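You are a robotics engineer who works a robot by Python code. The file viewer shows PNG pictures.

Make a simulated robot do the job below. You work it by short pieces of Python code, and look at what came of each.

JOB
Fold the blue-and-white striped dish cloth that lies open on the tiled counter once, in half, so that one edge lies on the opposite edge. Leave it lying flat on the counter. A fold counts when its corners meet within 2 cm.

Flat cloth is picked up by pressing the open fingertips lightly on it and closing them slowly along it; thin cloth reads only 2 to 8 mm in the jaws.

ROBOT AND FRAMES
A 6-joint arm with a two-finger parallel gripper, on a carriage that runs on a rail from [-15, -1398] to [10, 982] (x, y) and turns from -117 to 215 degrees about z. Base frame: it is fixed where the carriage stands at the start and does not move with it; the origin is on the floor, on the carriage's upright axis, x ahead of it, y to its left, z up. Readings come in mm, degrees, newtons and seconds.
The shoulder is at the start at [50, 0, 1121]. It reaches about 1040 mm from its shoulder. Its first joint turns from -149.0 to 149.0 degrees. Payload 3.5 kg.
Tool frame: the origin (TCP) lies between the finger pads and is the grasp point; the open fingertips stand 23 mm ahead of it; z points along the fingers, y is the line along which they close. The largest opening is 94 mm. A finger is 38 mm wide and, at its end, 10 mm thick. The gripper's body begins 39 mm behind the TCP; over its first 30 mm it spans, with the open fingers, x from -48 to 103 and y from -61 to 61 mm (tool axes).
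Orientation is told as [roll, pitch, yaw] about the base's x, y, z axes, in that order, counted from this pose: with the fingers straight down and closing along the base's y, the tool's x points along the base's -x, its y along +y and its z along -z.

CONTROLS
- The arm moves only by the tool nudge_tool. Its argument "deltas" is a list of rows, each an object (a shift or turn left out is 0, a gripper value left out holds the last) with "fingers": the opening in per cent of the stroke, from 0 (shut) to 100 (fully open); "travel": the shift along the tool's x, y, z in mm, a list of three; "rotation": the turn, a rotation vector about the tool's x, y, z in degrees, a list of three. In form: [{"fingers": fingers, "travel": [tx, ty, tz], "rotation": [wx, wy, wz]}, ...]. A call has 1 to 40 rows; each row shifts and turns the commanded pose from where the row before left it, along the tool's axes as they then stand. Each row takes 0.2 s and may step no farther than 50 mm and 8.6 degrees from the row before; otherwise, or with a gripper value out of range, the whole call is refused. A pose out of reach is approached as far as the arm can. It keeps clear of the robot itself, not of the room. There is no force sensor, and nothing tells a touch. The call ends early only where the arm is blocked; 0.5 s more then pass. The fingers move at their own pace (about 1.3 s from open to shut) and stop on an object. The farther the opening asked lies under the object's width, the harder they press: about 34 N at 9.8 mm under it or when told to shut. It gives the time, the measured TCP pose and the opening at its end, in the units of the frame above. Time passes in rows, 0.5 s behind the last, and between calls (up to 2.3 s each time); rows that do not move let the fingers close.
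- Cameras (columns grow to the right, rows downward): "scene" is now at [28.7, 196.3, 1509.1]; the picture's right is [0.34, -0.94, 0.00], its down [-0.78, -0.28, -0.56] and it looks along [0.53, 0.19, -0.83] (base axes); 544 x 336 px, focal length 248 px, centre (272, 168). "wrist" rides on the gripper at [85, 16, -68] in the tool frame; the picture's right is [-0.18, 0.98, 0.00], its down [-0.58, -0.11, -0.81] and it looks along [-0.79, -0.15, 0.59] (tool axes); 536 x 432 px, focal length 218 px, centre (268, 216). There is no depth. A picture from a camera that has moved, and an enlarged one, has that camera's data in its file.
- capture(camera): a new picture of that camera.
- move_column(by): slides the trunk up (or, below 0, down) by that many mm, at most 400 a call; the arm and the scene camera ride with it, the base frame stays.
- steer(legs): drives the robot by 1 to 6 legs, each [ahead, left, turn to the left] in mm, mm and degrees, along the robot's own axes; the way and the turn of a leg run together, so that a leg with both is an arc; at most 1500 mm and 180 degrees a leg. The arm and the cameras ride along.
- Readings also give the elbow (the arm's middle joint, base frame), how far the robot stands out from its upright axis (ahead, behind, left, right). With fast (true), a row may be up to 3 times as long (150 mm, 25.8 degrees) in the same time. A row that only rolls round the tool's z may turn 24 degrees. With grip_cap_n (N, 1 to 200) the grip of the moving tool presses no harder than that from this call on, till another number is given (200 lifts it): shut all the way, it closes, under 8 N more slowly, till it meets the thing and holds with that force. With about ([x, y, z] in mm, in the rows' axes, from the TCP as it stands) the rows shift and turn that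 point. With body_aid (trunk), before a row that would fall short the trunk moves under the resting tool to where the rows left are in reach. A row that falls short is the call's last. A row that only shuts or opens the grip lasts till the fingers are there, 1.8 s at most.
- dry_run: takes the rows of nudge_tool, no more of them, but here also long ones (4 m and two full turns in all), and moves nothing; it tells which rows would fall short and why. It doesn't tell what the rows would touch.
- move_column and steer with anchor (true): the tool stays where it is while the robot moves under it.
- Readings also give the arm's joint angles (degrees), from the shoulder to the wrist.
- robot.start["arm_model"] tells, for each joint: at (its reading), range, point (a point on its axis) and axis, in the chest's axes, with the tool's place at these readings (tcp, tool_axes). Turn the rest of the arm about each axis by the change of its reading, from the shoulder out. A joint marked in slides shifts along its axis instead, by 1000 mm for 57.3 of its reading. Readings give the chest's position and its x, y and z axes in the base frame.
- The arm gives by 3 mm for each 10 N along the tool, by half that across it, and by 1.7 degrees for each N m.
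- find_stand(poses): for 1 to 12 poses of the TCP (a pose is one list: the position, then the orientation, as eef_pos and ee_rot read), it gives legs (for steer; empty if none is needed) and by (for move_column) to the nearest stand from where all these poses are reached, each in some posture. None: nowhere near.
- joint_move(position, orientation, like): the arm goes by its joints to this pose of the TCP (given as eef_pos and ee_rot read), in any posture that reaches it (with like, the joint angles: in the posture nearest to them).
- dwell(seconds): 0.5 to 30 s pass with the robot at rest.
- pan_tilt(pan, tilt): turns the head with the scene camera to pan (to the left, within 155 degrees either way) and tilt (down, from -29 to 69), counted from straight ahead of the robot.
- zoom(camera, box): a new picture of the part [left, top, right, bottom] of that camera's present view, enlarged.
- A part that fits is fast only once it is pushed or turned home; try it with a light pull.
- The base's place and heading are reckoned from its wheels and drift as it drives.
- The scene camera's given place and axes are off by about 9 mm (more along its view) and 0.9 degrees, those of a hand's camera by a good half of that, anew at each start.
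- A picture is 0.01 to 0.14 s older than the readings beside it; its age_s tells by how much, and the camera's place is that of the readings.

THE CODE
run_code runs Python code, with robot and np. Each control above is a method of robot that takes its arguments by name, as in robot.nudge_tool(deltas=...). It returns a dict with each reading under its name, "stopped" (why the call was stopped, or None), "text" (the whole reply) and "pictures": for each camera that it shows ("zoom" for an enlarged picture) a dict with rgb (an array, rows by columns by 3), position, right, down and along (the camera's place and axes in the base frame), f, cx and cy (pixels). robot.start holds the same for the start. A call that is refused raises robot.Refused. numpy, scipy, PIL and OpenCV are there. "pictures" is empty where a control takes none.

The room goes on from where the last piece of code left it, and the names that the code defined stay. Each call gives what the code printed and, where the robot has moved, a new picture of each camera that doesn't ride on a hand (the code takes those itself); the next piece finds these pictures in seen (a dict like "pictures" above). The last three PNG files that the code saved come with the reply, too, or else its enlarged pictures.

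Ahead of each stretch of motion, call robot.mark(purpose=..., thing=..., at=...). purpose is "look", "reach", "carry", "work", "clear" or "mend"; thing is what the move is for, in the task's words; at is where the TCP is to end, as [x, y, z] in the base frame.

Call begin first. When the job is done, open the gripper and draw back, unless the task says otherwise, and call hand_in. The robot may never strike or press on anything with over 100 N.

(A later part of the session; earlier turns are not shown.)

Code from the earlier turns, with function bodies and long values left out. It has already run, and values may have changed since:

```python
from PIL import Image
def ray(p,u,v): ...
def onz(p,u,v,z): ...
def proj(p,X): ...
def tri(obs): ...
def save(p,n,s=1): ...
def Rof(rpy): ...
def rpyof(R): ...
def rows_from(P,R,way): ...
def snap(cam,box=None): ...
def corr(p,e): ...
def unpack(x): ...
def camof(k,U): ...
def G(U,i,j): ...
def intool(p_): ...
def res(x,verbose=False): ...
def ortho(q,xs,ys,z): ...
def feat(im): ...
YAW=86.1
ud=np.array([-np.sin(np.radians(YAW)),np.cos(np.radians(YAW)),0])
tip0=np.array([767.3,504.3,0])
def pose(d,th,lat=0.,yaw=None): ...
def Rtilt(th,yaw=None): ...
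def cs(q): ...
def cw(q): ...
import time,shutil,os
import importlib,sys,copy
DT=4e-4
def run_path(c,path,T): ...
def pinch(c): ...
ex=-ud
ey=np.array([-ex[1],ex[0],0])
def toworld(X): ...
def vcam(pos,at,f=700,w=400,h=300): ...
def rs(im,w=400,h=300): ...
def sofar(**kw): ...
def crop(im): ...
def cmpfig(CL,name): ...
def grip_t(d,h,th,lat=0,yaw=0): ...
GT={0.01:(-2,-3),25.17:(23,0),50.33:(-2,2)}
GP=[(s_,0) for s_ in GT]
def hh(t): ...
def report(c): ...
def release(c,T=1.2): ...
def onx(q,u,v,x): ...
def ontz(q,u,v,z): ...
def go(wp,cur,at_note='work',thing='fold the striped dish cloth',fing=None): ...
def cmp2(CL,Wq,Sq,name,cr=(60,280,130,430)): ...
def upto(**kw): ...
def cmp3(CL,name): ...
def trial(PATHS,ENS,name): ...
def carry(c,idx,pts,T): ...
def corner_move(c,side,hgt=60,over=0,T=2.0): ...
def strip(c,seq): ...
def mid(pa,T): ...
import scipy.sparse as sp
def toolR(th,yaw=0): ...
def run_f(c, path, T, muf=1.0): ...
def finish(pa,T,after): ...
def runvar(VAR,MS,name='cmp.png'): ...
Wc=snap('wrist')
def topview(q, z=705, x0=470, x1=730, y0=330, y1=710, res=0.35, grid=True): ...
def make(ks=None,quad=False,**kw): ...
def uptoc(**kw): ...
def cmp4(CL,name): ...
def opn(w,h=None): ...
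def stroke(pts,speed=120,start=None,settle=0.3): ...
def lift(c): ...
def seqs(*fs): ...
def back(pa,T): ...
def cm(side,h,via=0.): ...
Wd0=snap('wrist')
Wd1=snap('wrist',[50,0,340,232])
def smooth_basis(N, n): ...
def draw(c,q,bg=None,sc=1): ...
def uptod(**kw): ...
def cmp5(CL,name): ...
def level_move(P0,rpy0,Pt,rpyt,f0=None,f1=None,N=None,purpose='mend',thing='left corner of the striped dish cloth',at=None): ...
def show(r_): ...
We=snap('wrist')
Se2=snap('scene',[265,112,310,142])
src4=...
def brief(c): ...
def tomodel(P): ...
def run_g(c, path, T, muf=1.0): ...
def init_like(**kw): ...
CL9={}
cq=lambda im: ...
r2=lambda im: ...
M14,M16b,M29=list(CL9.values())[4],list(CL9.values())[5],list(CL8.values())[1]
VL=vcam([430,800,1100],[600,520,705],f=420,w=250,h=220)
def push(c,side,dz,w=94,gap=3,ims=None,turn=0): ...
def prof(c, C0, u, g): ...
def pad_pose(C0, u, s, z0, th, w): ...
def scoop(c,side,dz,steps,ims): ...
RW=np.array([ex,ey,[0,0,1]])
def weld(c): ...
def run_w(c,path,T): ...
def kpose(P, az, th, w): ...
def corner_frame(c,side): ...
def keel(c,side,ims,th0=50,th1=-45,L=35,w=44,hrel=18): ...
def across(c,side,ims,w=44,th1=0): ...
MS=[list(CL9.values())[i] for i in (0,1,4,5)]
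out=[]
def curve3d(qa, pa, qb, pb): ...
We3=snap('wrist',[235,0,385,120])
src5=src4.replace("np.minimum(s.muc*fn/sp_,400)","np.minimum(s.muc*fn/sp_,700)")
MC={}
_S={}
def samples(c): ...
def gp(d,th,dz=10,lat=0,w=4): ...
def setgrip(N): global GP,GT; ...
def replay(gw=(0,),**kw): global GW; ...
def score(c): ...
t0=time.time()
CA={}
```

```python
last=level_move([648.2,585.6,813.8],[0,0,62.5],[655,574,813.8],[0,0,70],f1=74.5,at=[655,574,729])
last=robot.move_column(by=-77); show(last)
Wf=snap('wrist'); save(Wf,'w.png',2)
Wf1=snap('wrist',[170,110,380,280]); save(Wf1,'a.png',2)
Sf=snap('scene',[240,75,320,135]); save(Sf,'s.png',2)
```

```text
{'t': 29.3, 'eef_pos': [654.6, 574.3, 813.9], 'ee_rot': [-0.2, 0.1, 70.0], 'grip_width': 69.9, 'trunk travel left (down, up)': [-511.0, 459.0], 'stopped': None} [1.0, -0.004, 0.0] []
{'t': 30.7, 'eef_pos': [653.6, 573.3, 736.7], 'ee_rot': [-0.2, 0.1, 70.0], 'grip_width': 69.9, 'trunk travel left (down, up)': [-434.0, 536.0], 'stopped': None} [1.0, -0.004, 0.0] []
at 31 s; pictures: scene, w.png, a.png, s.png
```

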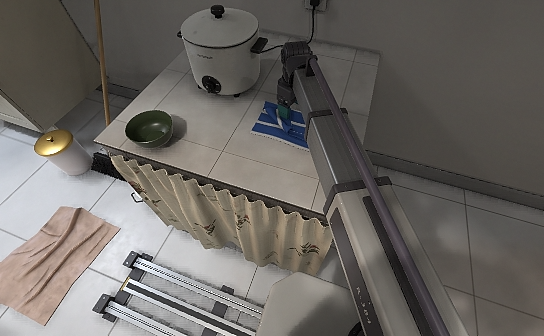

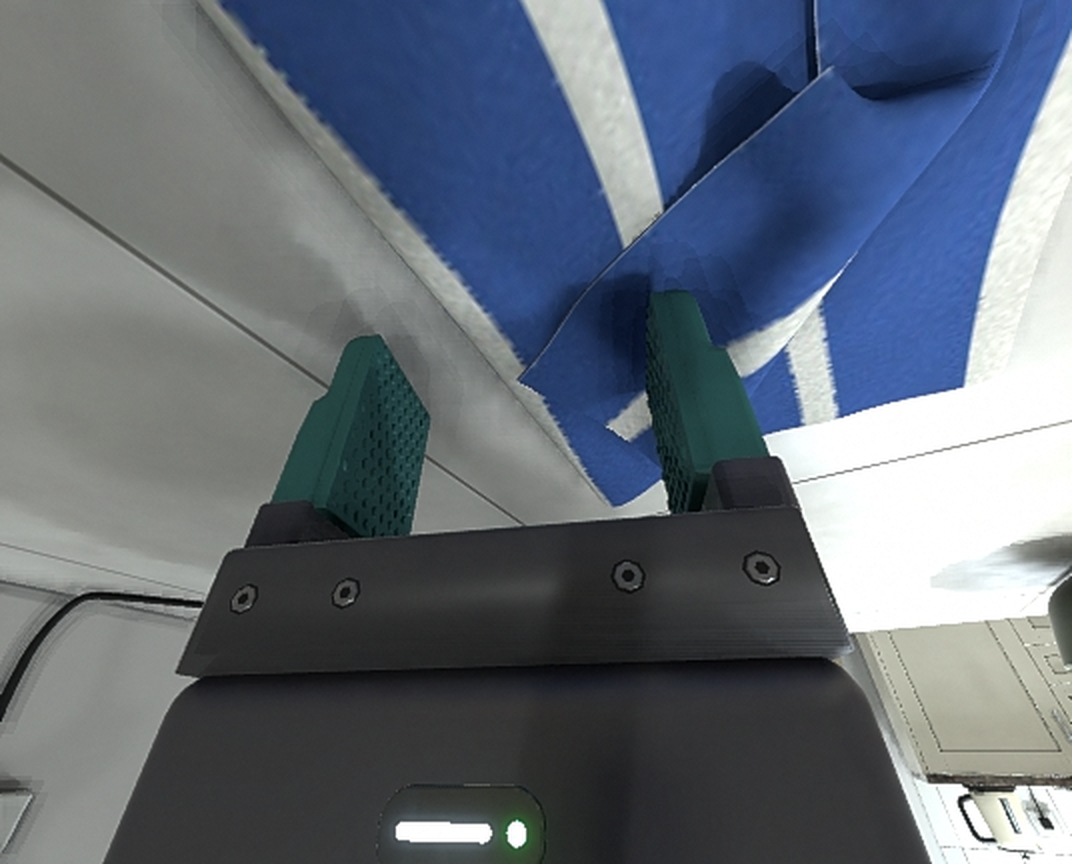

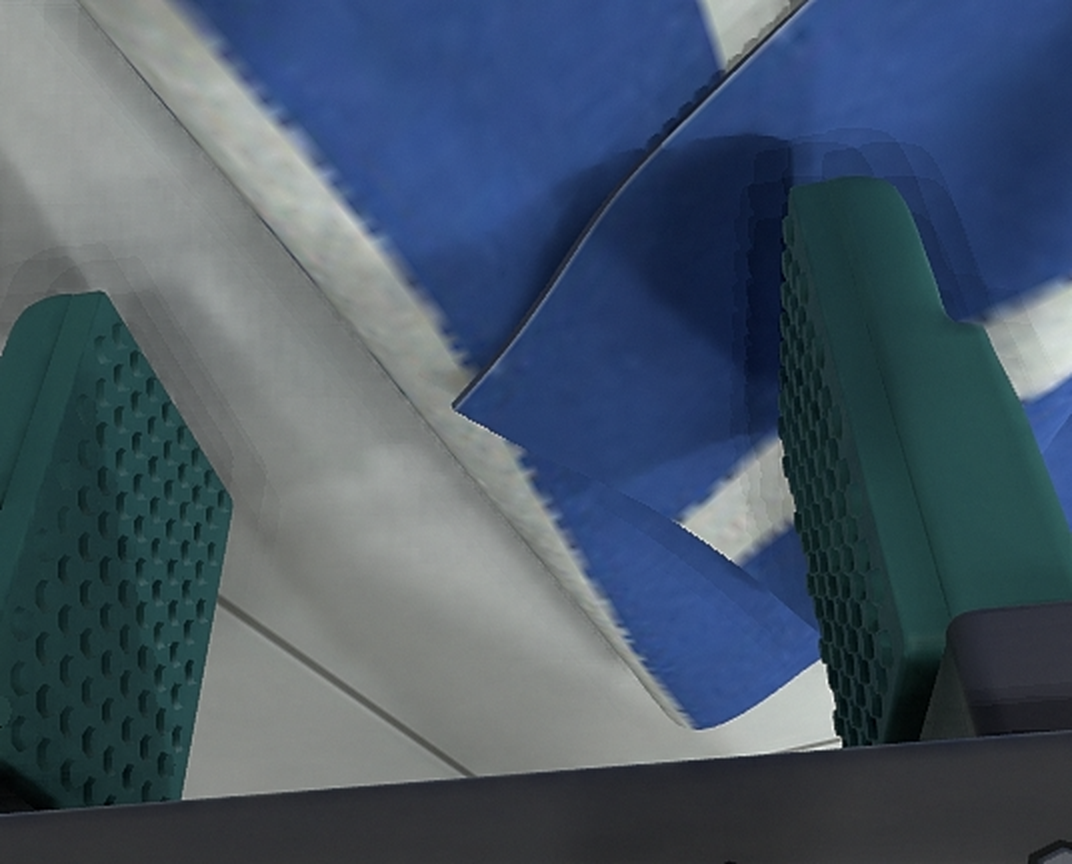

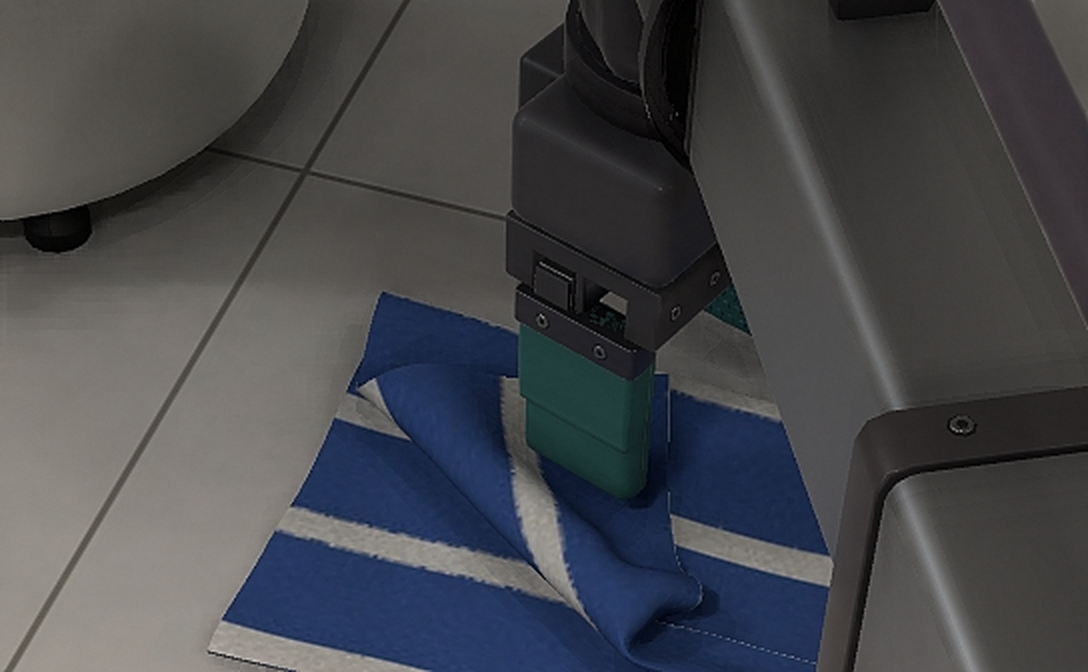

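```python
robot.mark(purpose='mend', thing='left corner of the striped dish cloth', at=[668,569,728])
last=robot.move_column(by=-9); show(last)
Wg=snap('wrist'); save(Wg,'w0.png',2)
Wg1=snap('wrist',[170,110,380,280]); save(Wg1,'a.png',2)
Sg=snap('scene',[240,75,320,135]); save(Sg,'s.png',2)
```

```text
{'t': 31.5, 'eef_pos': [654.5, 573.4, 728.0], 'ee_rot': [-0.2, 0.1, 70.0], 'grip_width': 69.9, 'trunk travel left (down, up)': [-425.0, 545.0], 'stopped': None} [1.0, -0.004, 0.0] []
at 31 s; pictures: scene, w0.png, a.png, s.png
```

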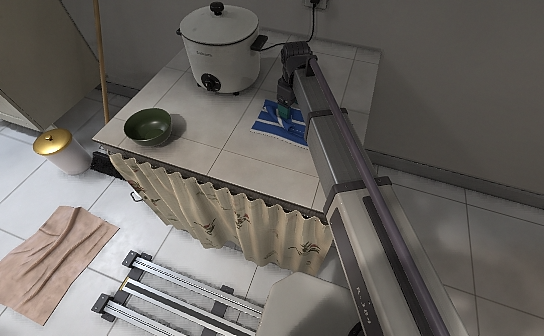

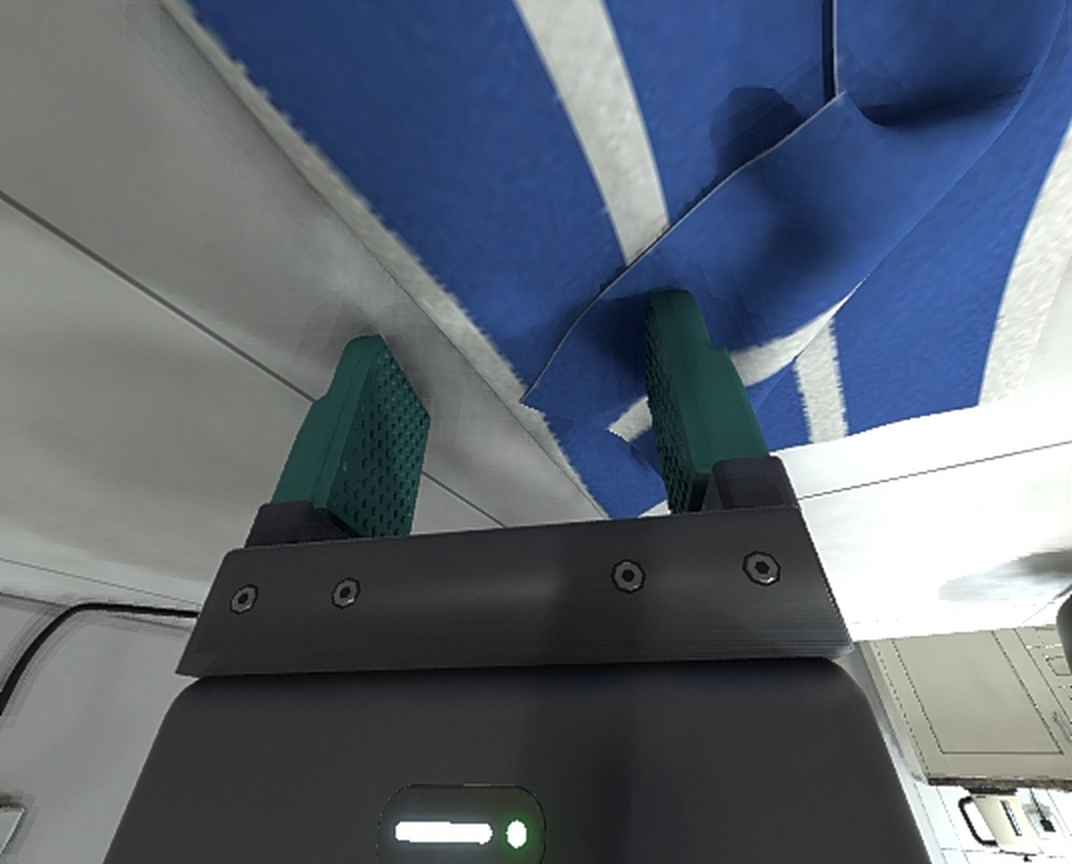

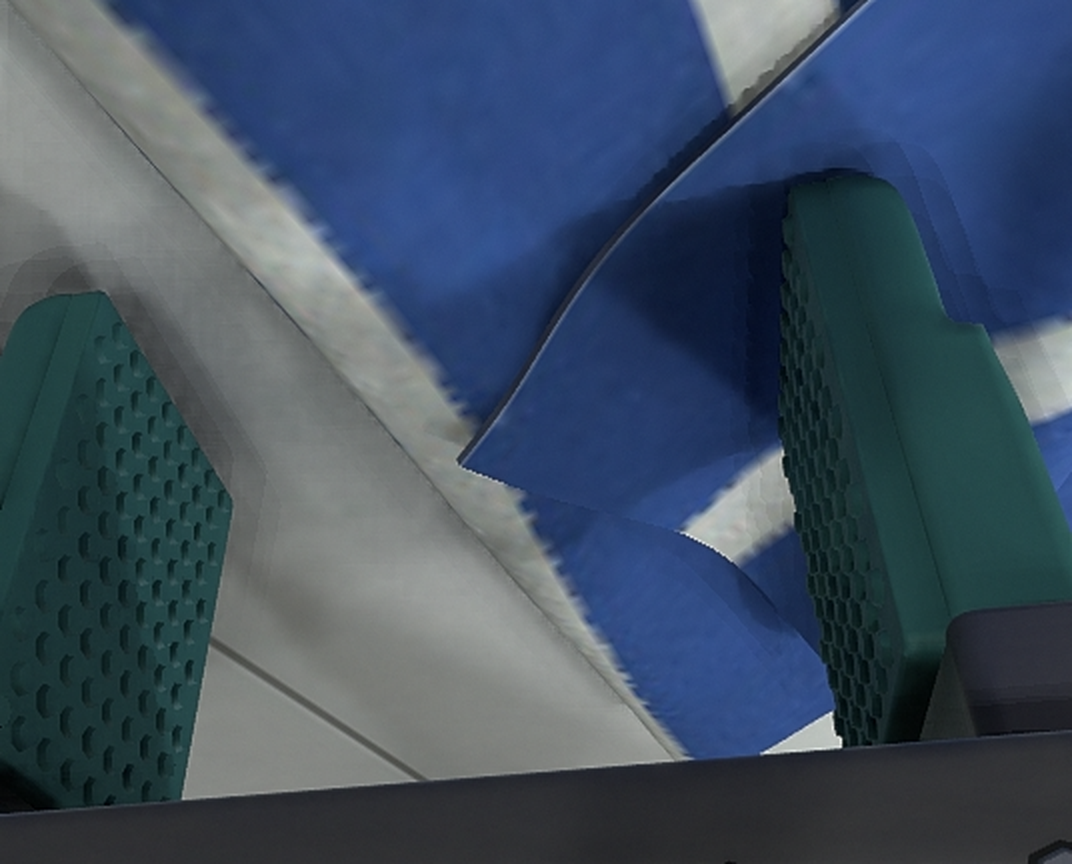

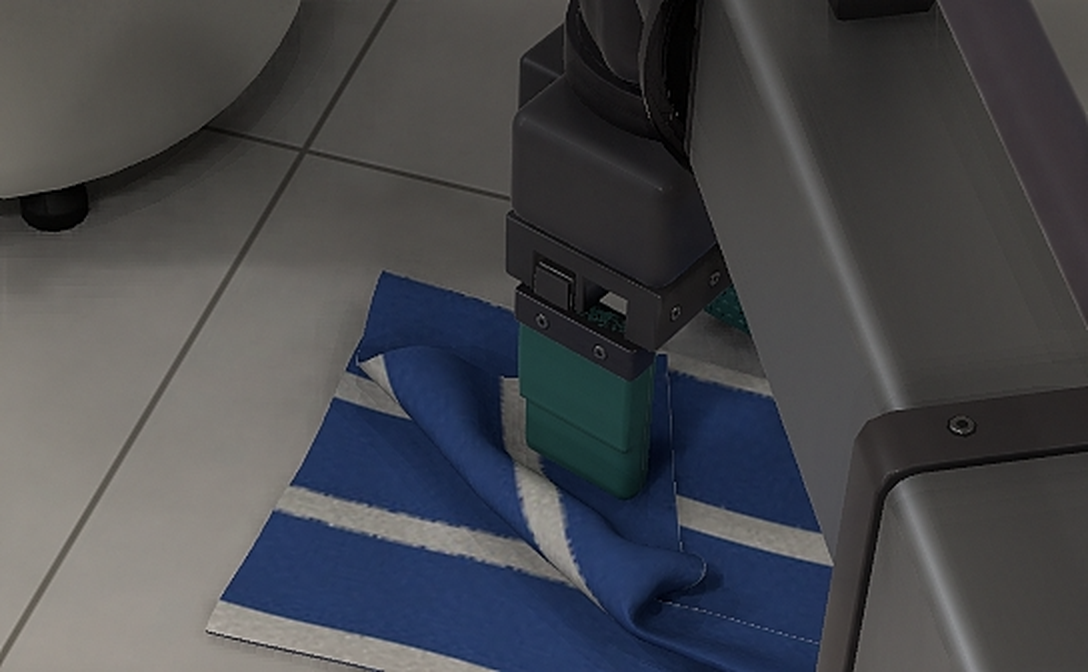

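```python
robot.mark(purpose='mend', thing='left corner of the striped dish cloth', at=[667.5,568.6,728])
last=robot.nudge_tool(deltas=[{'travel':[0,-v,0]} for v in (4,5,5)]); show(last)
Wh=snap('wrist'); save(Wh,'w0.png',2)
Wh1=snap('wrist',[170,110,380,280]); save(Wh1,'a.png',2)
Sh=snap('scene',[240,75,320,135]); save(Sh,'s.png',2)
```

```text
{'t': 32.6, 'eef_pos': [667.8, 568.6, 727.0], 'ee_rot': [-0.2, 0.1, 70.0], 'grip_width': 69.9, 'trunk travel left (down, up)': [-425.0, 545.0], 'stopped': None} [1.0, -0.004, 0.0] []
at 33 s; pictures: scene, w0.png, a.png, s.png
```

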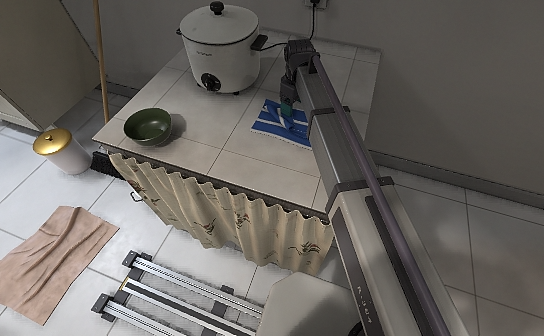

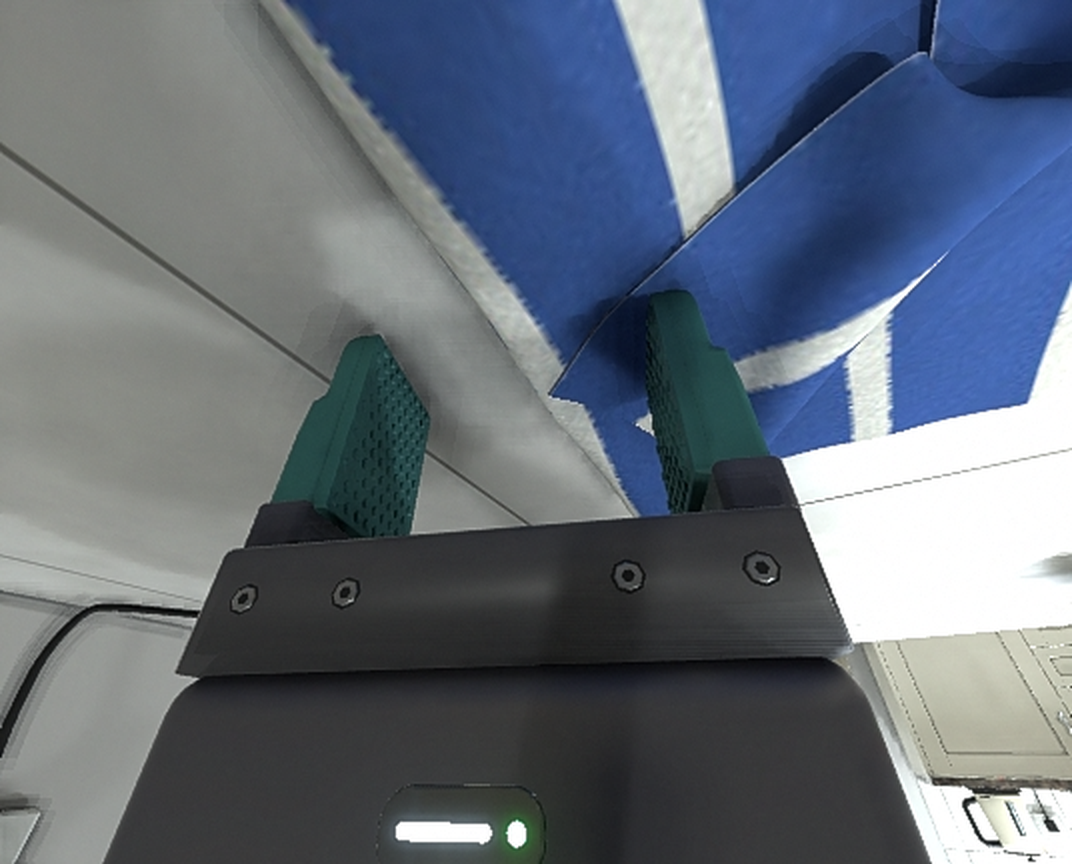

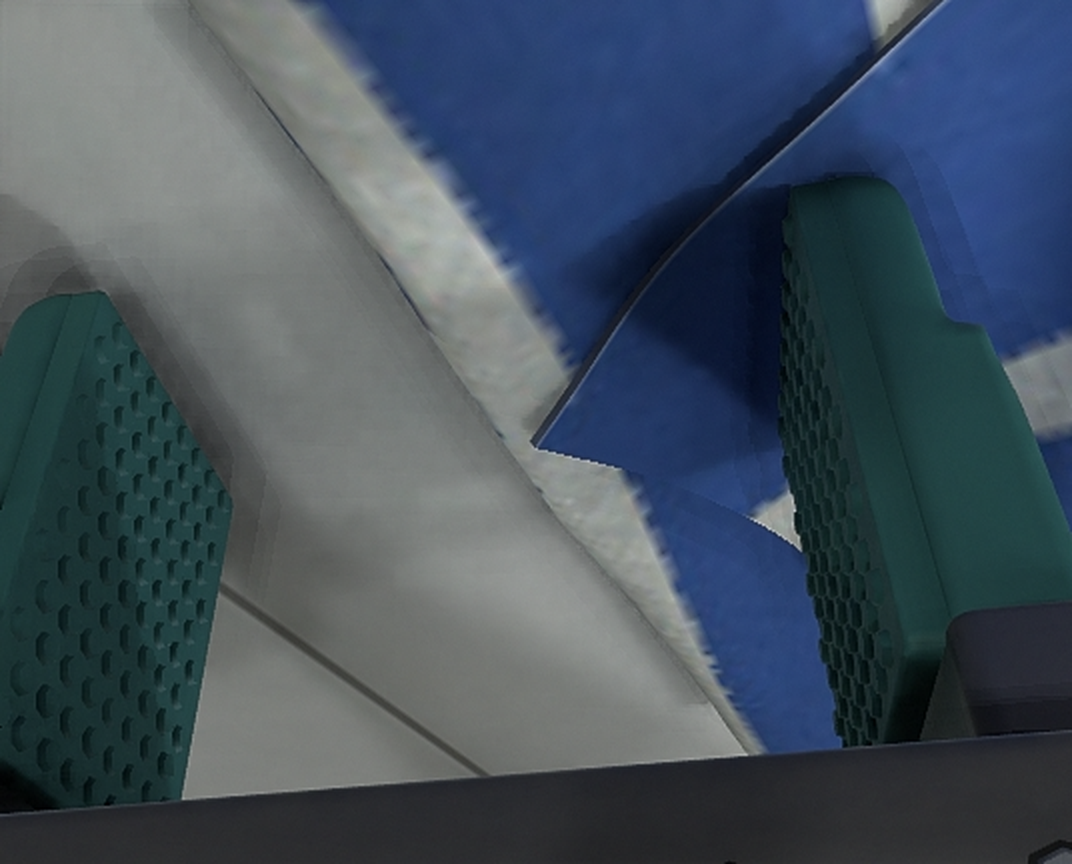

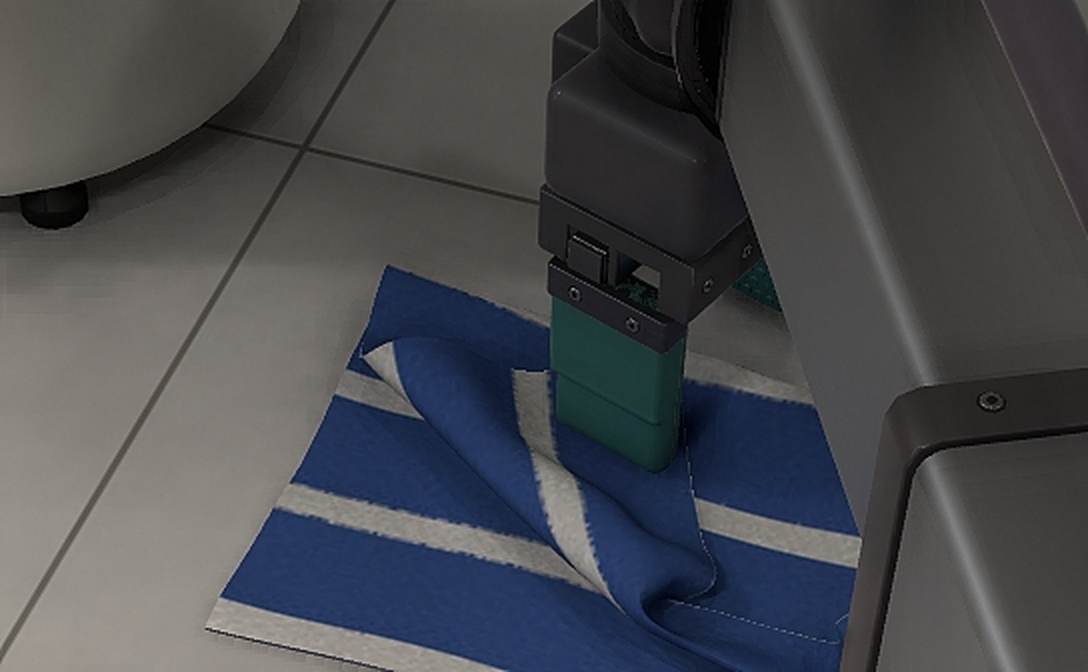

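```python
np.set_printoptions(suppress=True)
print('before',curve3d(cs(Sf),[(675,392),(720,404),(775,420)],cw(Wf),[(222,0),(280,70),(340,140),(400,208),(450,268),(500,335),(526,367)]))
print('pressed',curve3d(cs(Sg),[(675,372),(720,383),(765,396)],cw(Wg),[(190,0),(250,75),(320,150),(390,225),(450,295),(500,357),(528,390)]))
print('now',curve3d(cs(Sh),[(692,380),(745,392),(802,405)],cw(Wh),[(290,0),(345,78),(410,160),(470,238),(520,300),(550,345),(565,367)]))
print('stripe2 before',curve3d(cs(Sf),[(700,522),(760,540),(825,555)],cw(Wf),[(523,0),(560,85),(595,170),(624,248)]))
print('stripe2 now',curve3d(cs(Sh),[(720,505),(780,521),(850,537)],cw(Wh),[(616,0),(645,90),(668,170),(683,238)]))
for n,q,uv in (('hover',Wf1,(455,407)),('pressed',Wg1,(460,463)),('now',Wh1,(536,446))):
    print(n,[onz(cw(q),uv[0]/2,uv[1]/2,z_).round(1).tolist() for z_ in (710,714,718)])
print('pressed C',tri([(cw(Wg1),230,231.5),(cs(Sg),666/2,354/2)]),'hover C',tri([(cw(Wf1),227.5,203.5),(cs(Sf),667/2,375/2)]))
print('stripe end',tri([(cw(Wh1),753/2,518/2),(cs(Sh),550/2,370/2)]),tri([(cw(Wf1),680/2,522/2),(cs(Sf),532/2,378/2)]))
```

```text
before [[650.8 570.6 716.2   0. ]
 [650.6 556.6 715.9   0.1]
 [649.7 539.5 715.7   0.1]]
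pressed [[655.5 572.2 711.    0. ]
 [654.6 558.2 711.7   0. ]
 [654.1 544.2 711.3   0. ]]
now [[654.2 566.6 709.8   0. ]
 [653.  550.1 711.2   0. ]
 [653.  532.7 711.3   0. ]]
stripe2 before [[615.3 551.5 702.4   0. ]
 [614.5 533.  702.1   0. ]
 [614.1 513.5 702.9   0. ]]
stripe2 now [[616.4 546.4 700.5   0. ]
 [615.5 528.2 700.9   0. ]
 [615.5 508.9 701.9   1.6]]
hover [[659.2, 579.5, 710.0], [656.8, 575.9, 714.0], [654.4, 572.3, 718.0]]
pressed [[661.2, 582.0, 710.0], [658.6, 578.0, 714.0], [656.0, 574.0, 718.0]]
now [[663.2, 576.0, 710.0], [661.0, 572.0, 714.0], [658.9, 567.9, 718.0]]
pressed C (array([657.08387419, 575.87006273, 715.86466044]), [0.24958959804989322, 0.2495895980498347]) hover C (array([656.09924651, 574.52271517, 716.32063336]), [0.6658074124009744, 0.6658074124010761])
stripe end (array([648.76919491, 608.83178911, 704.97278356]), [0.5365262596560876, 0.5365262596558953]) (array([644.63723589, 612.98937429, 712.71825942]), [1.1990216626823833, 1.19902166268244])
at 33 s; pictures: none, as the robot has not moved
```

```python
robot.mark(purpose='mend', thing='left corner of the striped dish cloth', at=[679,564.5,726])
last=robot.move_column(by=-2); show(last)
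Wi0=snap('wrist'); save(Wi0,'w0.png',2); Si0=snap('scene',[240,75,320,135])
print('stripe2',[onz(cw(Wh),u/2,v/2,702).round(1).tolist() for u,v in [(616,0),(683,238)]])
```

```text
{'t': 33.3, 'eef_pos': [667.6, 567.8, 727.0], 'ee_rot': [-0.2, 0.1, 70.0], 'grip_width': 69.9, 'trunk travel left (down, up)': [-423.0, 547.0], 'stopped': None} [1.0, -0.004, 0.0001] []
stripe2 [[615.6, 510.5, 702.0], [617.1, 553.0, 702.0]]
at 33 s; pictures: scene, w0.png
```

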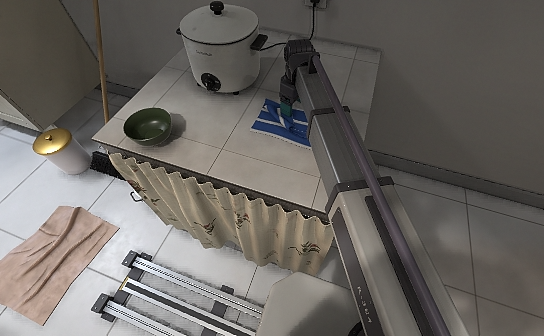

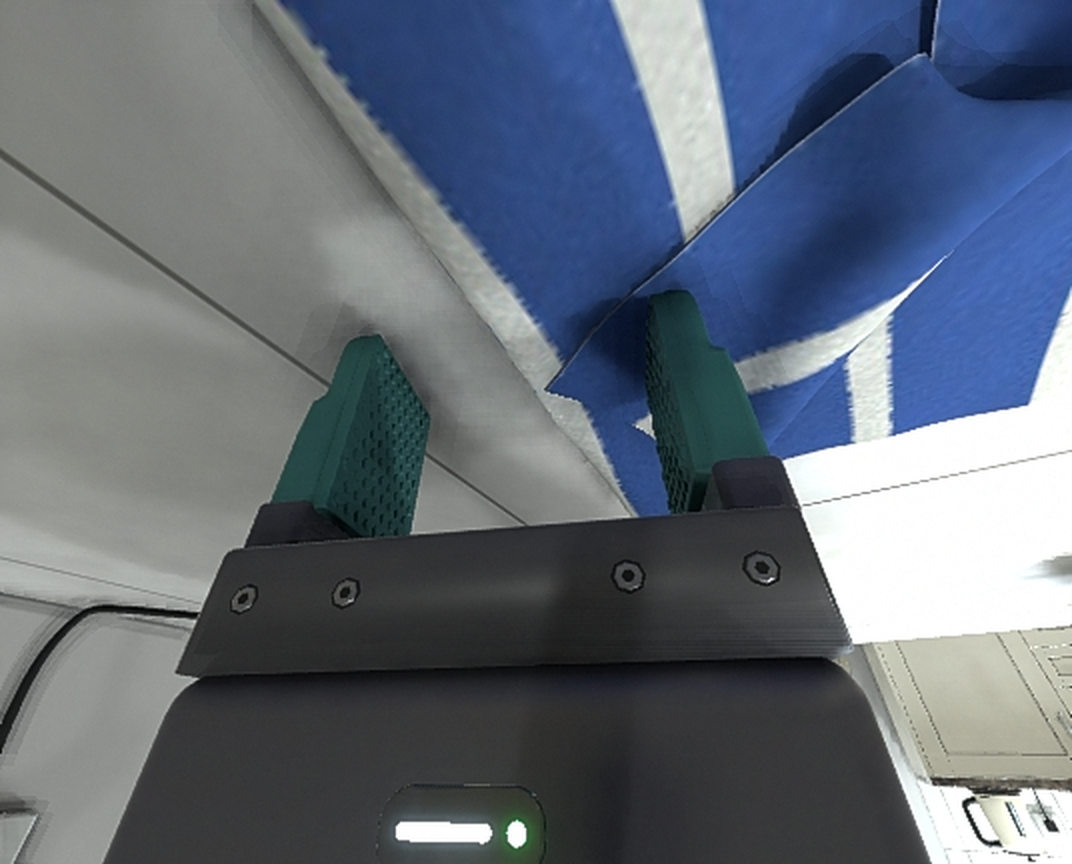

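```python
last=robot.nudge_tool(deltas=[{'travel':[0,-v,0]} for v in (4,4,4)]); show(last)
Wi=snap('wrist'); save(Wi,'w0.png',2)
Wi1=snap('wrist',[170,110,380,280]); save(Wi1,'a.png',2)
Si=snap('scene',[240,75,320,135]); save(Si,'s.png',2)
```

```text
{'t': 34.2, 'eef_pos': [678.4, 565.3, 726.9], 'ee_rot': [0.4, 0.2, 69.9], 'grip_width': 69.7, 'trunk travel left (down, up)': [-423.0, 547.0], 'stopped': None} [1.0, -0.004, 0.0003] []
at 34 s; pictures: scene, w0.png, a.png, s.png
```

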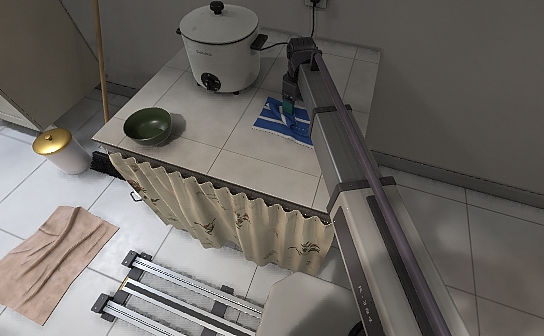

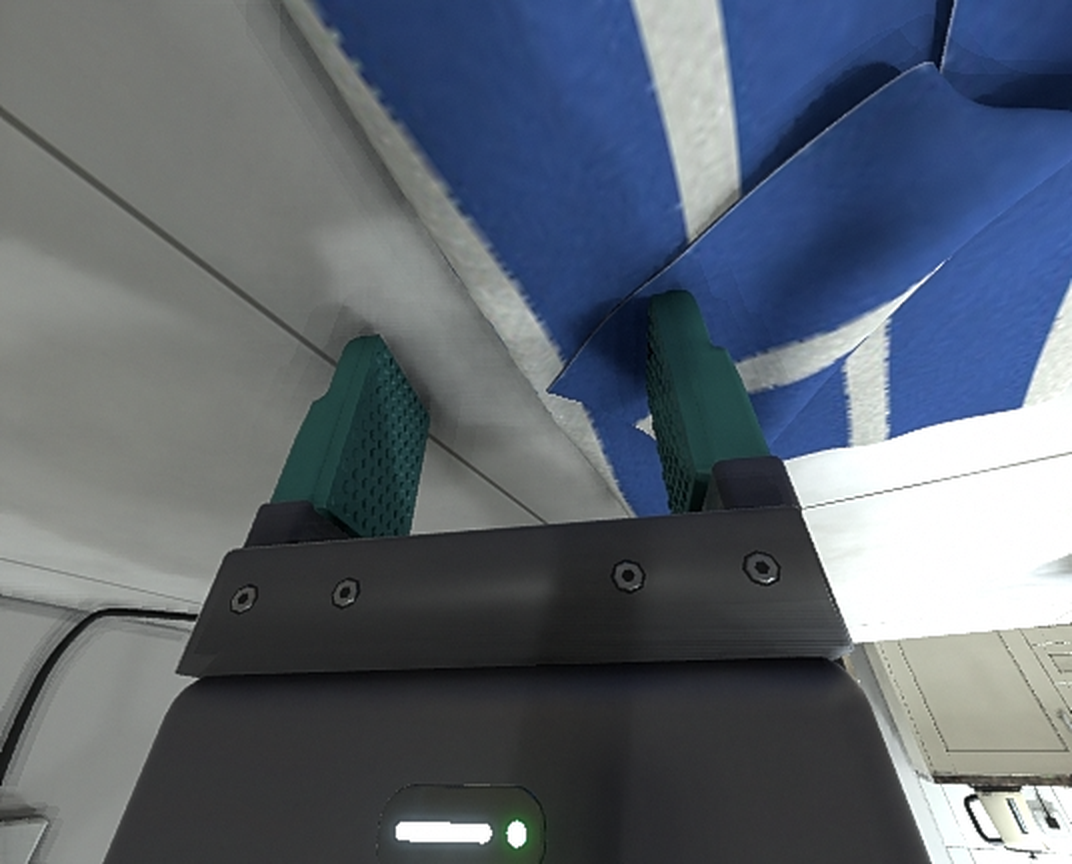

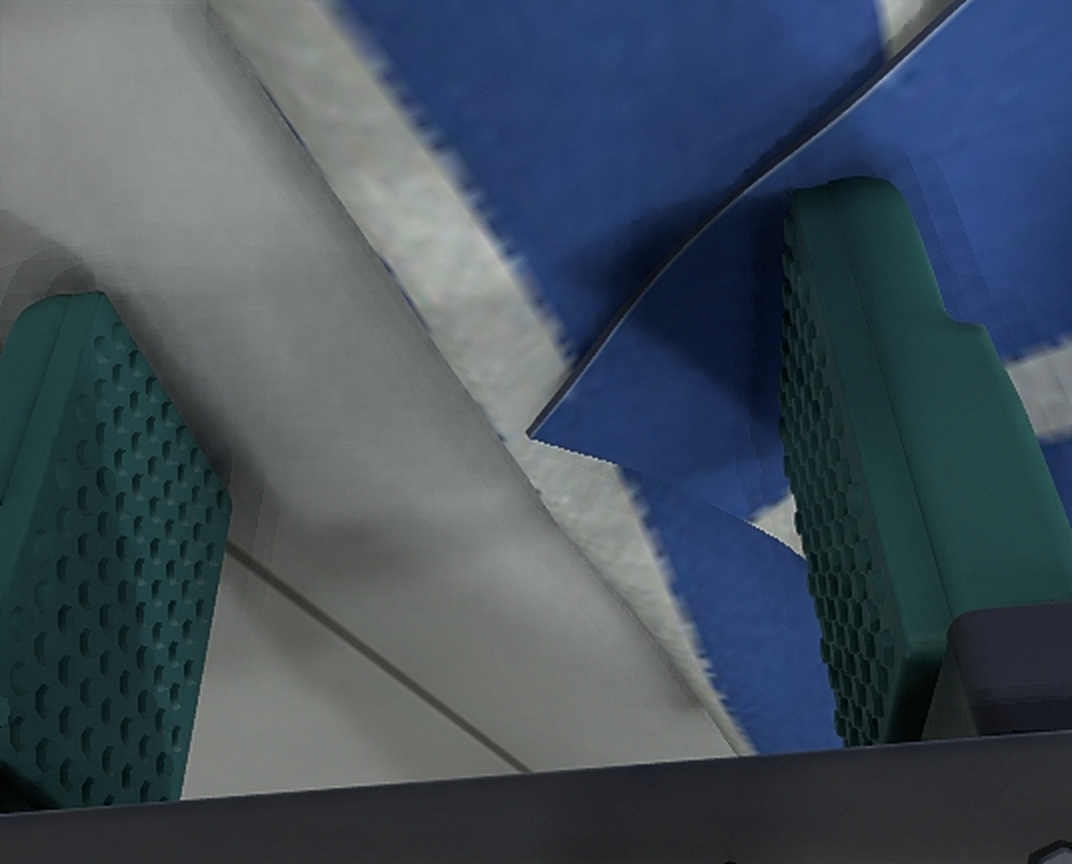

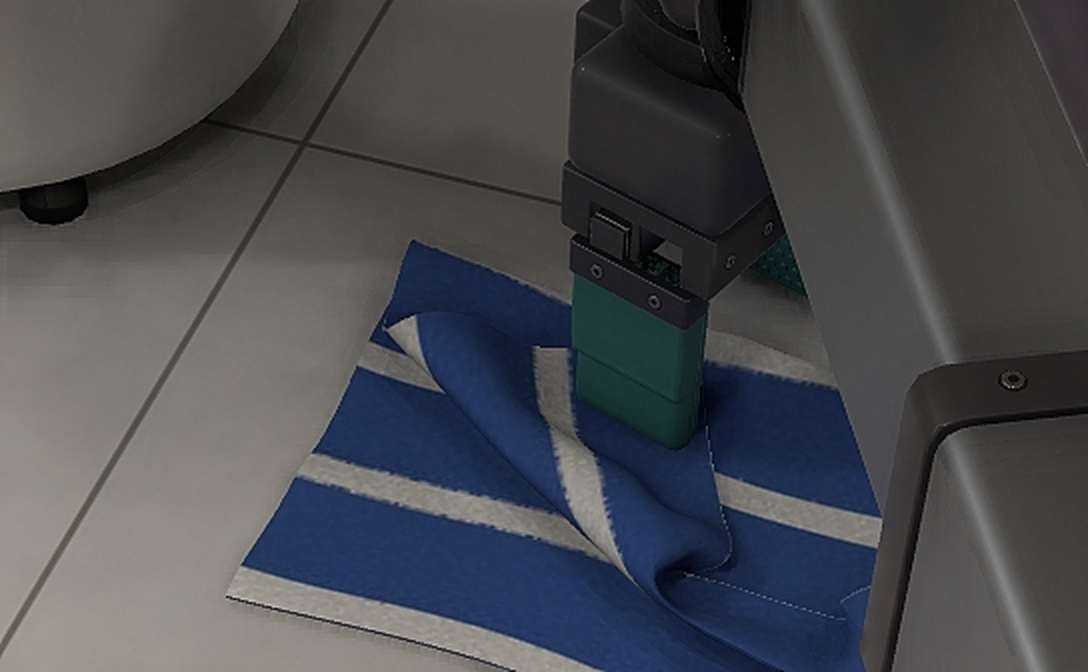

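```python
def variant(F,Lb=None,**kw):
    c=make(N=F.N,Lb=Lb,ke=5e5,diag=2,muc=1.2,mu=0.45,th=2.0,**kw);c.x=F.x.copy();c.bend(1.);c.damp=12;release(c,0.5);c.damp=4;release(c,0.3);samples(c);return c
def inner_pose(Pin,az,th,w):
    # Pin: lowest edge of the leading finger; th>0: wrist leans forward
    rpy=[-th,0,az-90];R=Rof(rpy);return np.r_[np.array(Pin,float)-R[:,1]*(w/2+10),rpy,w]
def brush(c,side,ims,z=706.5,L=38,th=14,w=70,speed=110,az=None,length=None):
    C,u,Tg,az1=corner_frame(c,side);v=Tg-C;v[2]=0;D=np.linalg.norm(v);v/=D
    a_=np.degrees(np.arctan2(v[1],v[0]))%360 if az is None else az;v=np.array([np.cos(np.radians(a_)),np.sin(np.radians(a_)),0])
    P=C+u*L;P[2]=z;run_g(c,[inner_pose(P+[0,0,14],a_,th,w),inner_pose(P,a_,th,w)],0.25)
    tot=(D-L+25) if length is None else length
    for s0,s1 in ((0,.33),(.33,.66),(.66,1)):
        run_g(c,[inner_pose(P+v*tot*s0,a_,th,w),inner_pose(P+v*tot*s1,a_,th,w)],tot*(s1-s0)/speed);ims.append(draw(c,VL,120))
    g=c.g.copy();g[2]+=50;run_g(c,[c.g,g],0.3);release(c,0.4);ims.append(draw(c,VL,120));print('brush',side,z,L,report(c))
t0=time.time()
F16=variant(M29,16);F14=variant(M29,14);print(brief(F16));print(brief(F14))
out=[]
for M in (F16,F14,M14,M16b):
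    row=[]
    for z_ in (706.5,710): brush(copy.deepcopy(M),'L',row,z=z_+(2 if M.N<20 else 0))
    out.append(np.hstack(row))
Image.fromarray(np.vstack(out)).save('cmp.png');print(time.time()-t0)
```

```text
FR [640. 420. 715.] FL [655. 606. 716.] loop 714 top 729 near 504
FR [653. 427. 712.] FL [664. 598. 712.] loop 711 top 722 near 504
brush L 706.5 38 R [ 3. -1.] L [2. 0.] near -293 top 15
brush L 710 38 R [ 3. -1.] L [3. 1.] near -293 top 15
brush L 706.5 38 R [143.  41.] L [69. -1.] near -293 top 19
brush L 710 38 R [143.  41.] L [81. -3.] near -293 top 20
brush L 708.5 38 R [136. 137.] L [131. -91.] near -283 top 32
brush L 712 38 R [136. 137.] L [ 130. -100.] near -283 top 28
brush L 708.5 38 R [120. 107.] L [60. -0.] near -283 top 32
brush L 712 38 R [121. 107.] L [61. -0.] near -283 top 32
139.49955248832703
at 34 s; pictures: cmp.png
```

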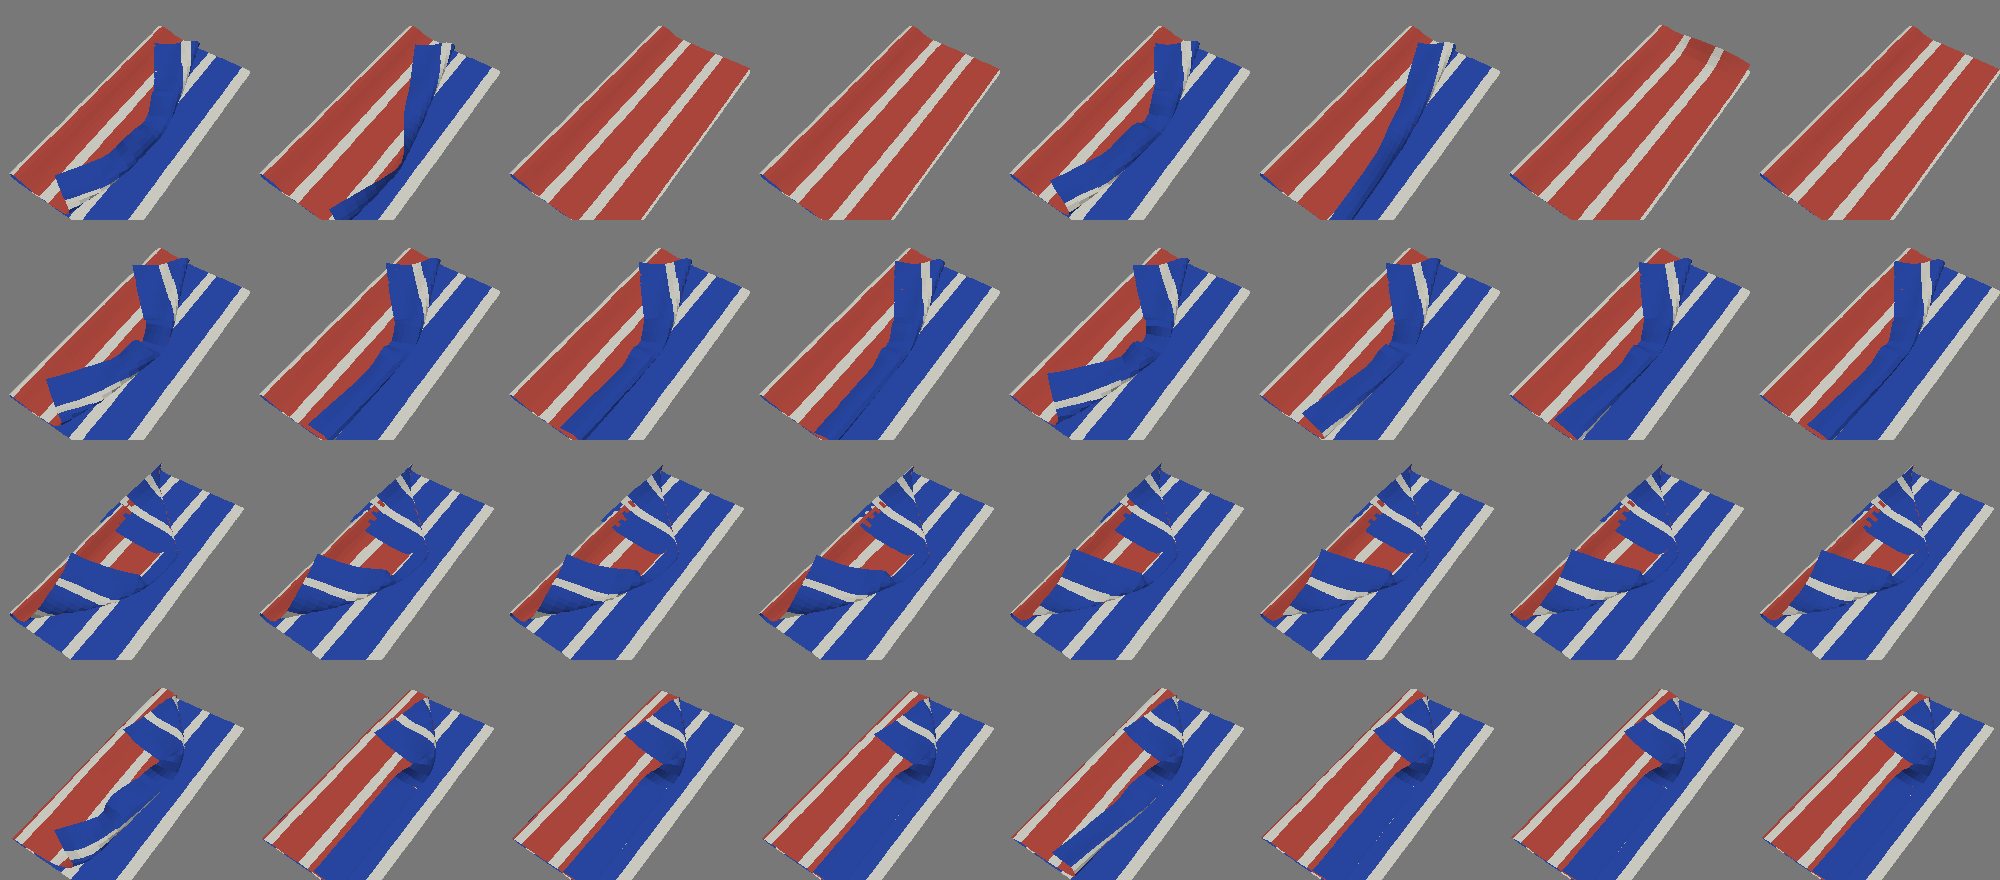

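```python
robot.mark(purpose='mend', thing='roll of the left dog-ear of the striped dish cloth', at=[615,592,734])
last=robot.move_column(by=38); show(last)
Wj=snap('wrist'); save(Wj,'w0.png',2)
Wj1=snap('wrist',[220,20,470,240]); save(Wj1,'a.png',2)
Sj=snap('scene',[245,85,325,145]); save(Sj,'s.png',2)
```

```text
{'t': 35.1, 'eef_pos': [679.2, 564.6, 765.1], 'ee_rot': [-0.1, 0.0, 69.8], 'grip_width': 69.8, 'trunk travel left (down, up)': [-461.0, 509.0], 'stopped': None} [1.0, -0.004, 0.0] []
at 35 s; pictures: scene, w0.png, a.png, s.png
```

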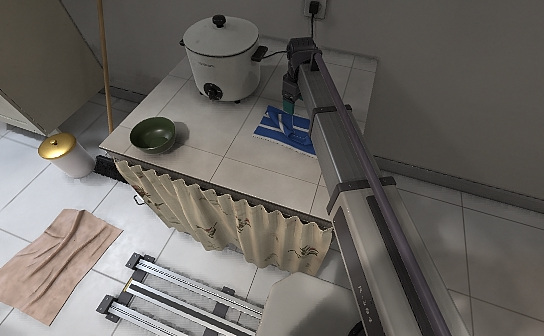

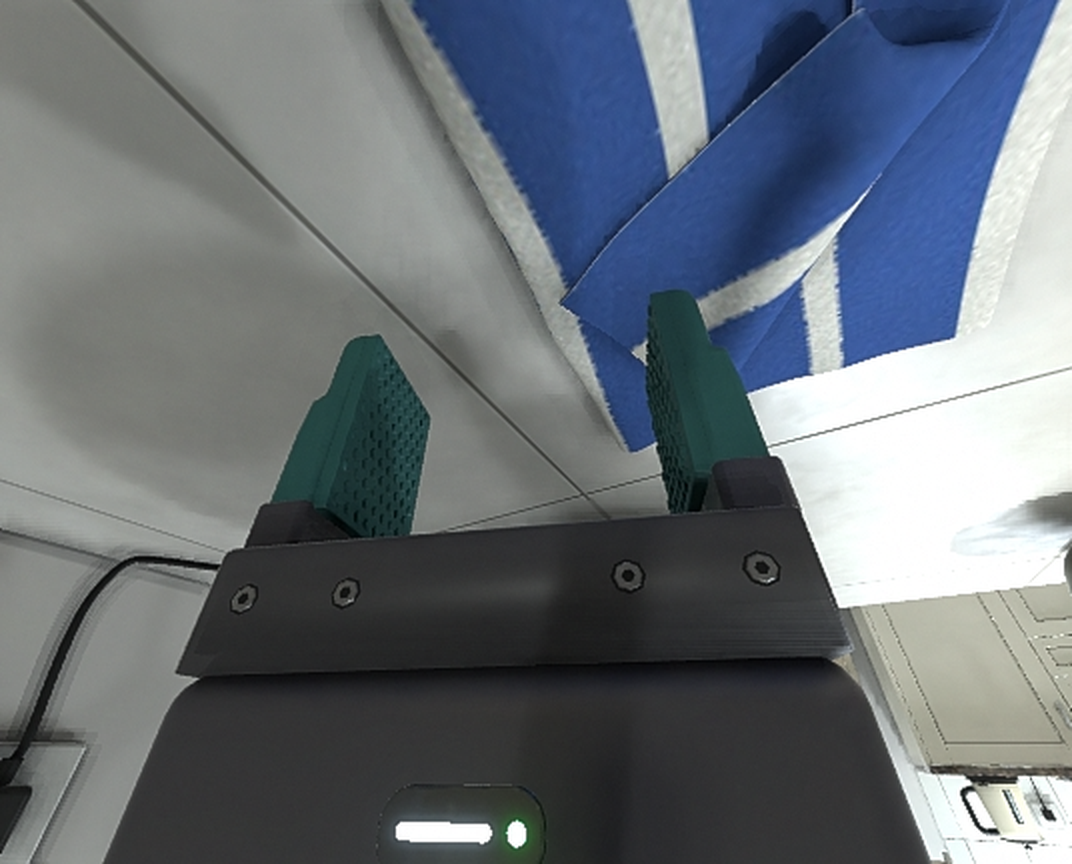

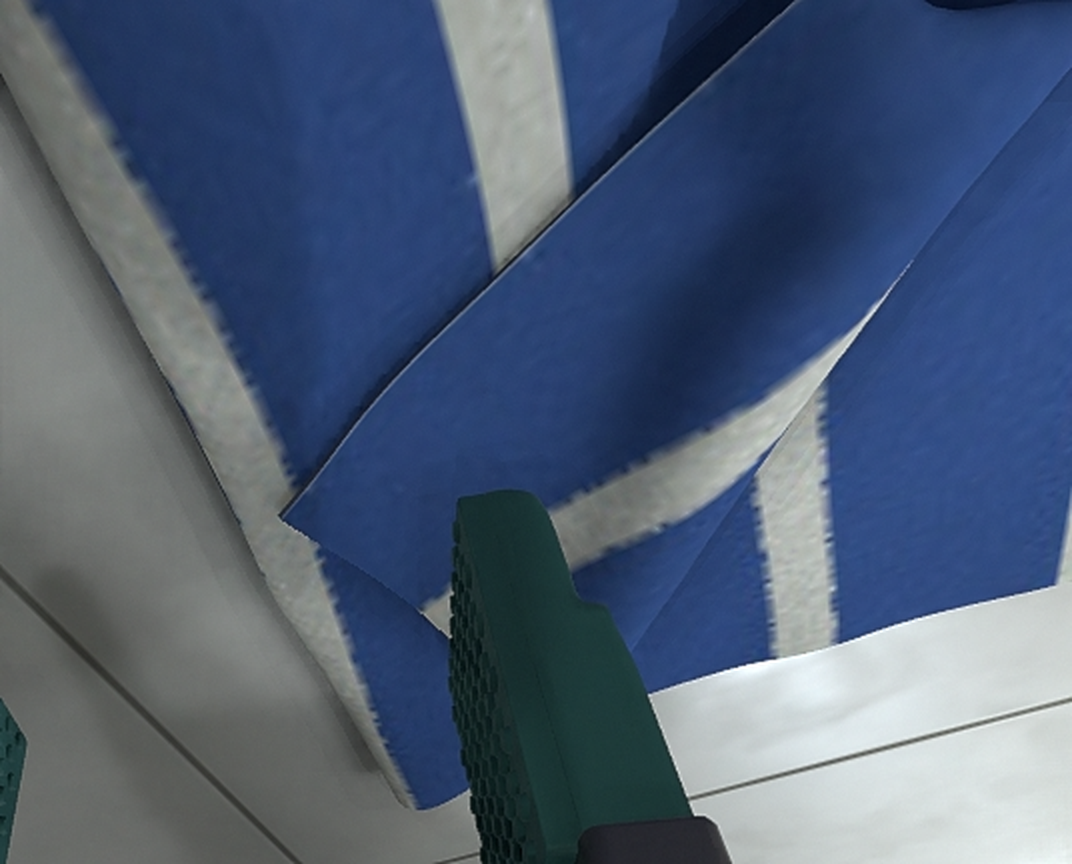

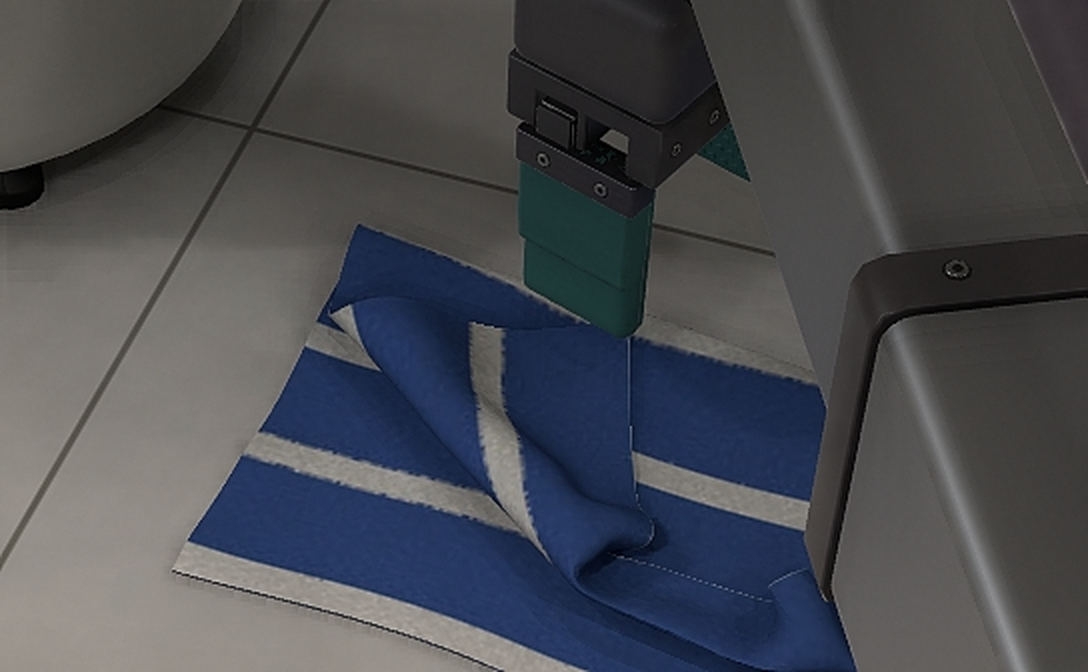

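```python
import inspect
Wk=snap('wrist'); Sk=snap('scene')
save(Wk,'Wk.png',2); save(Sk,'Sk.png',2)
print({k:v for k,v in last.items() if k not in('pictures','text')})
```

```text
{'stopped': None, 't': 35.1, 'eef_pos': [679.2, 564.6, 765.1], 'ee_rot': [-0.1, 0.0, 69.8], 'grip_width': 69.8, 'joint angles': [-27.9, 0.0, 9.2, 8.3, -0.2, -90.0, -42.2], 'elbow': [587.8, 516.5, 935.9], 'trunk travel left (down, up)': [-461.0, 509.0], 'robot x, y, heading': [4.1, 240.9, -0.3], 'stands out': [729.0, 218.0, 956.0, 1846.0], 'chest position': [2.5, 236.6, 935.8], 'chest axes': [[1.0, -0.004, 0.0], [0.004, 1.0, 0.0001], [0.0, -0.0001, 1.0]], 'head pan, tilt': [19.7, 55.9]}
at 35 s; pictures: Wk.png, Sk.png
```

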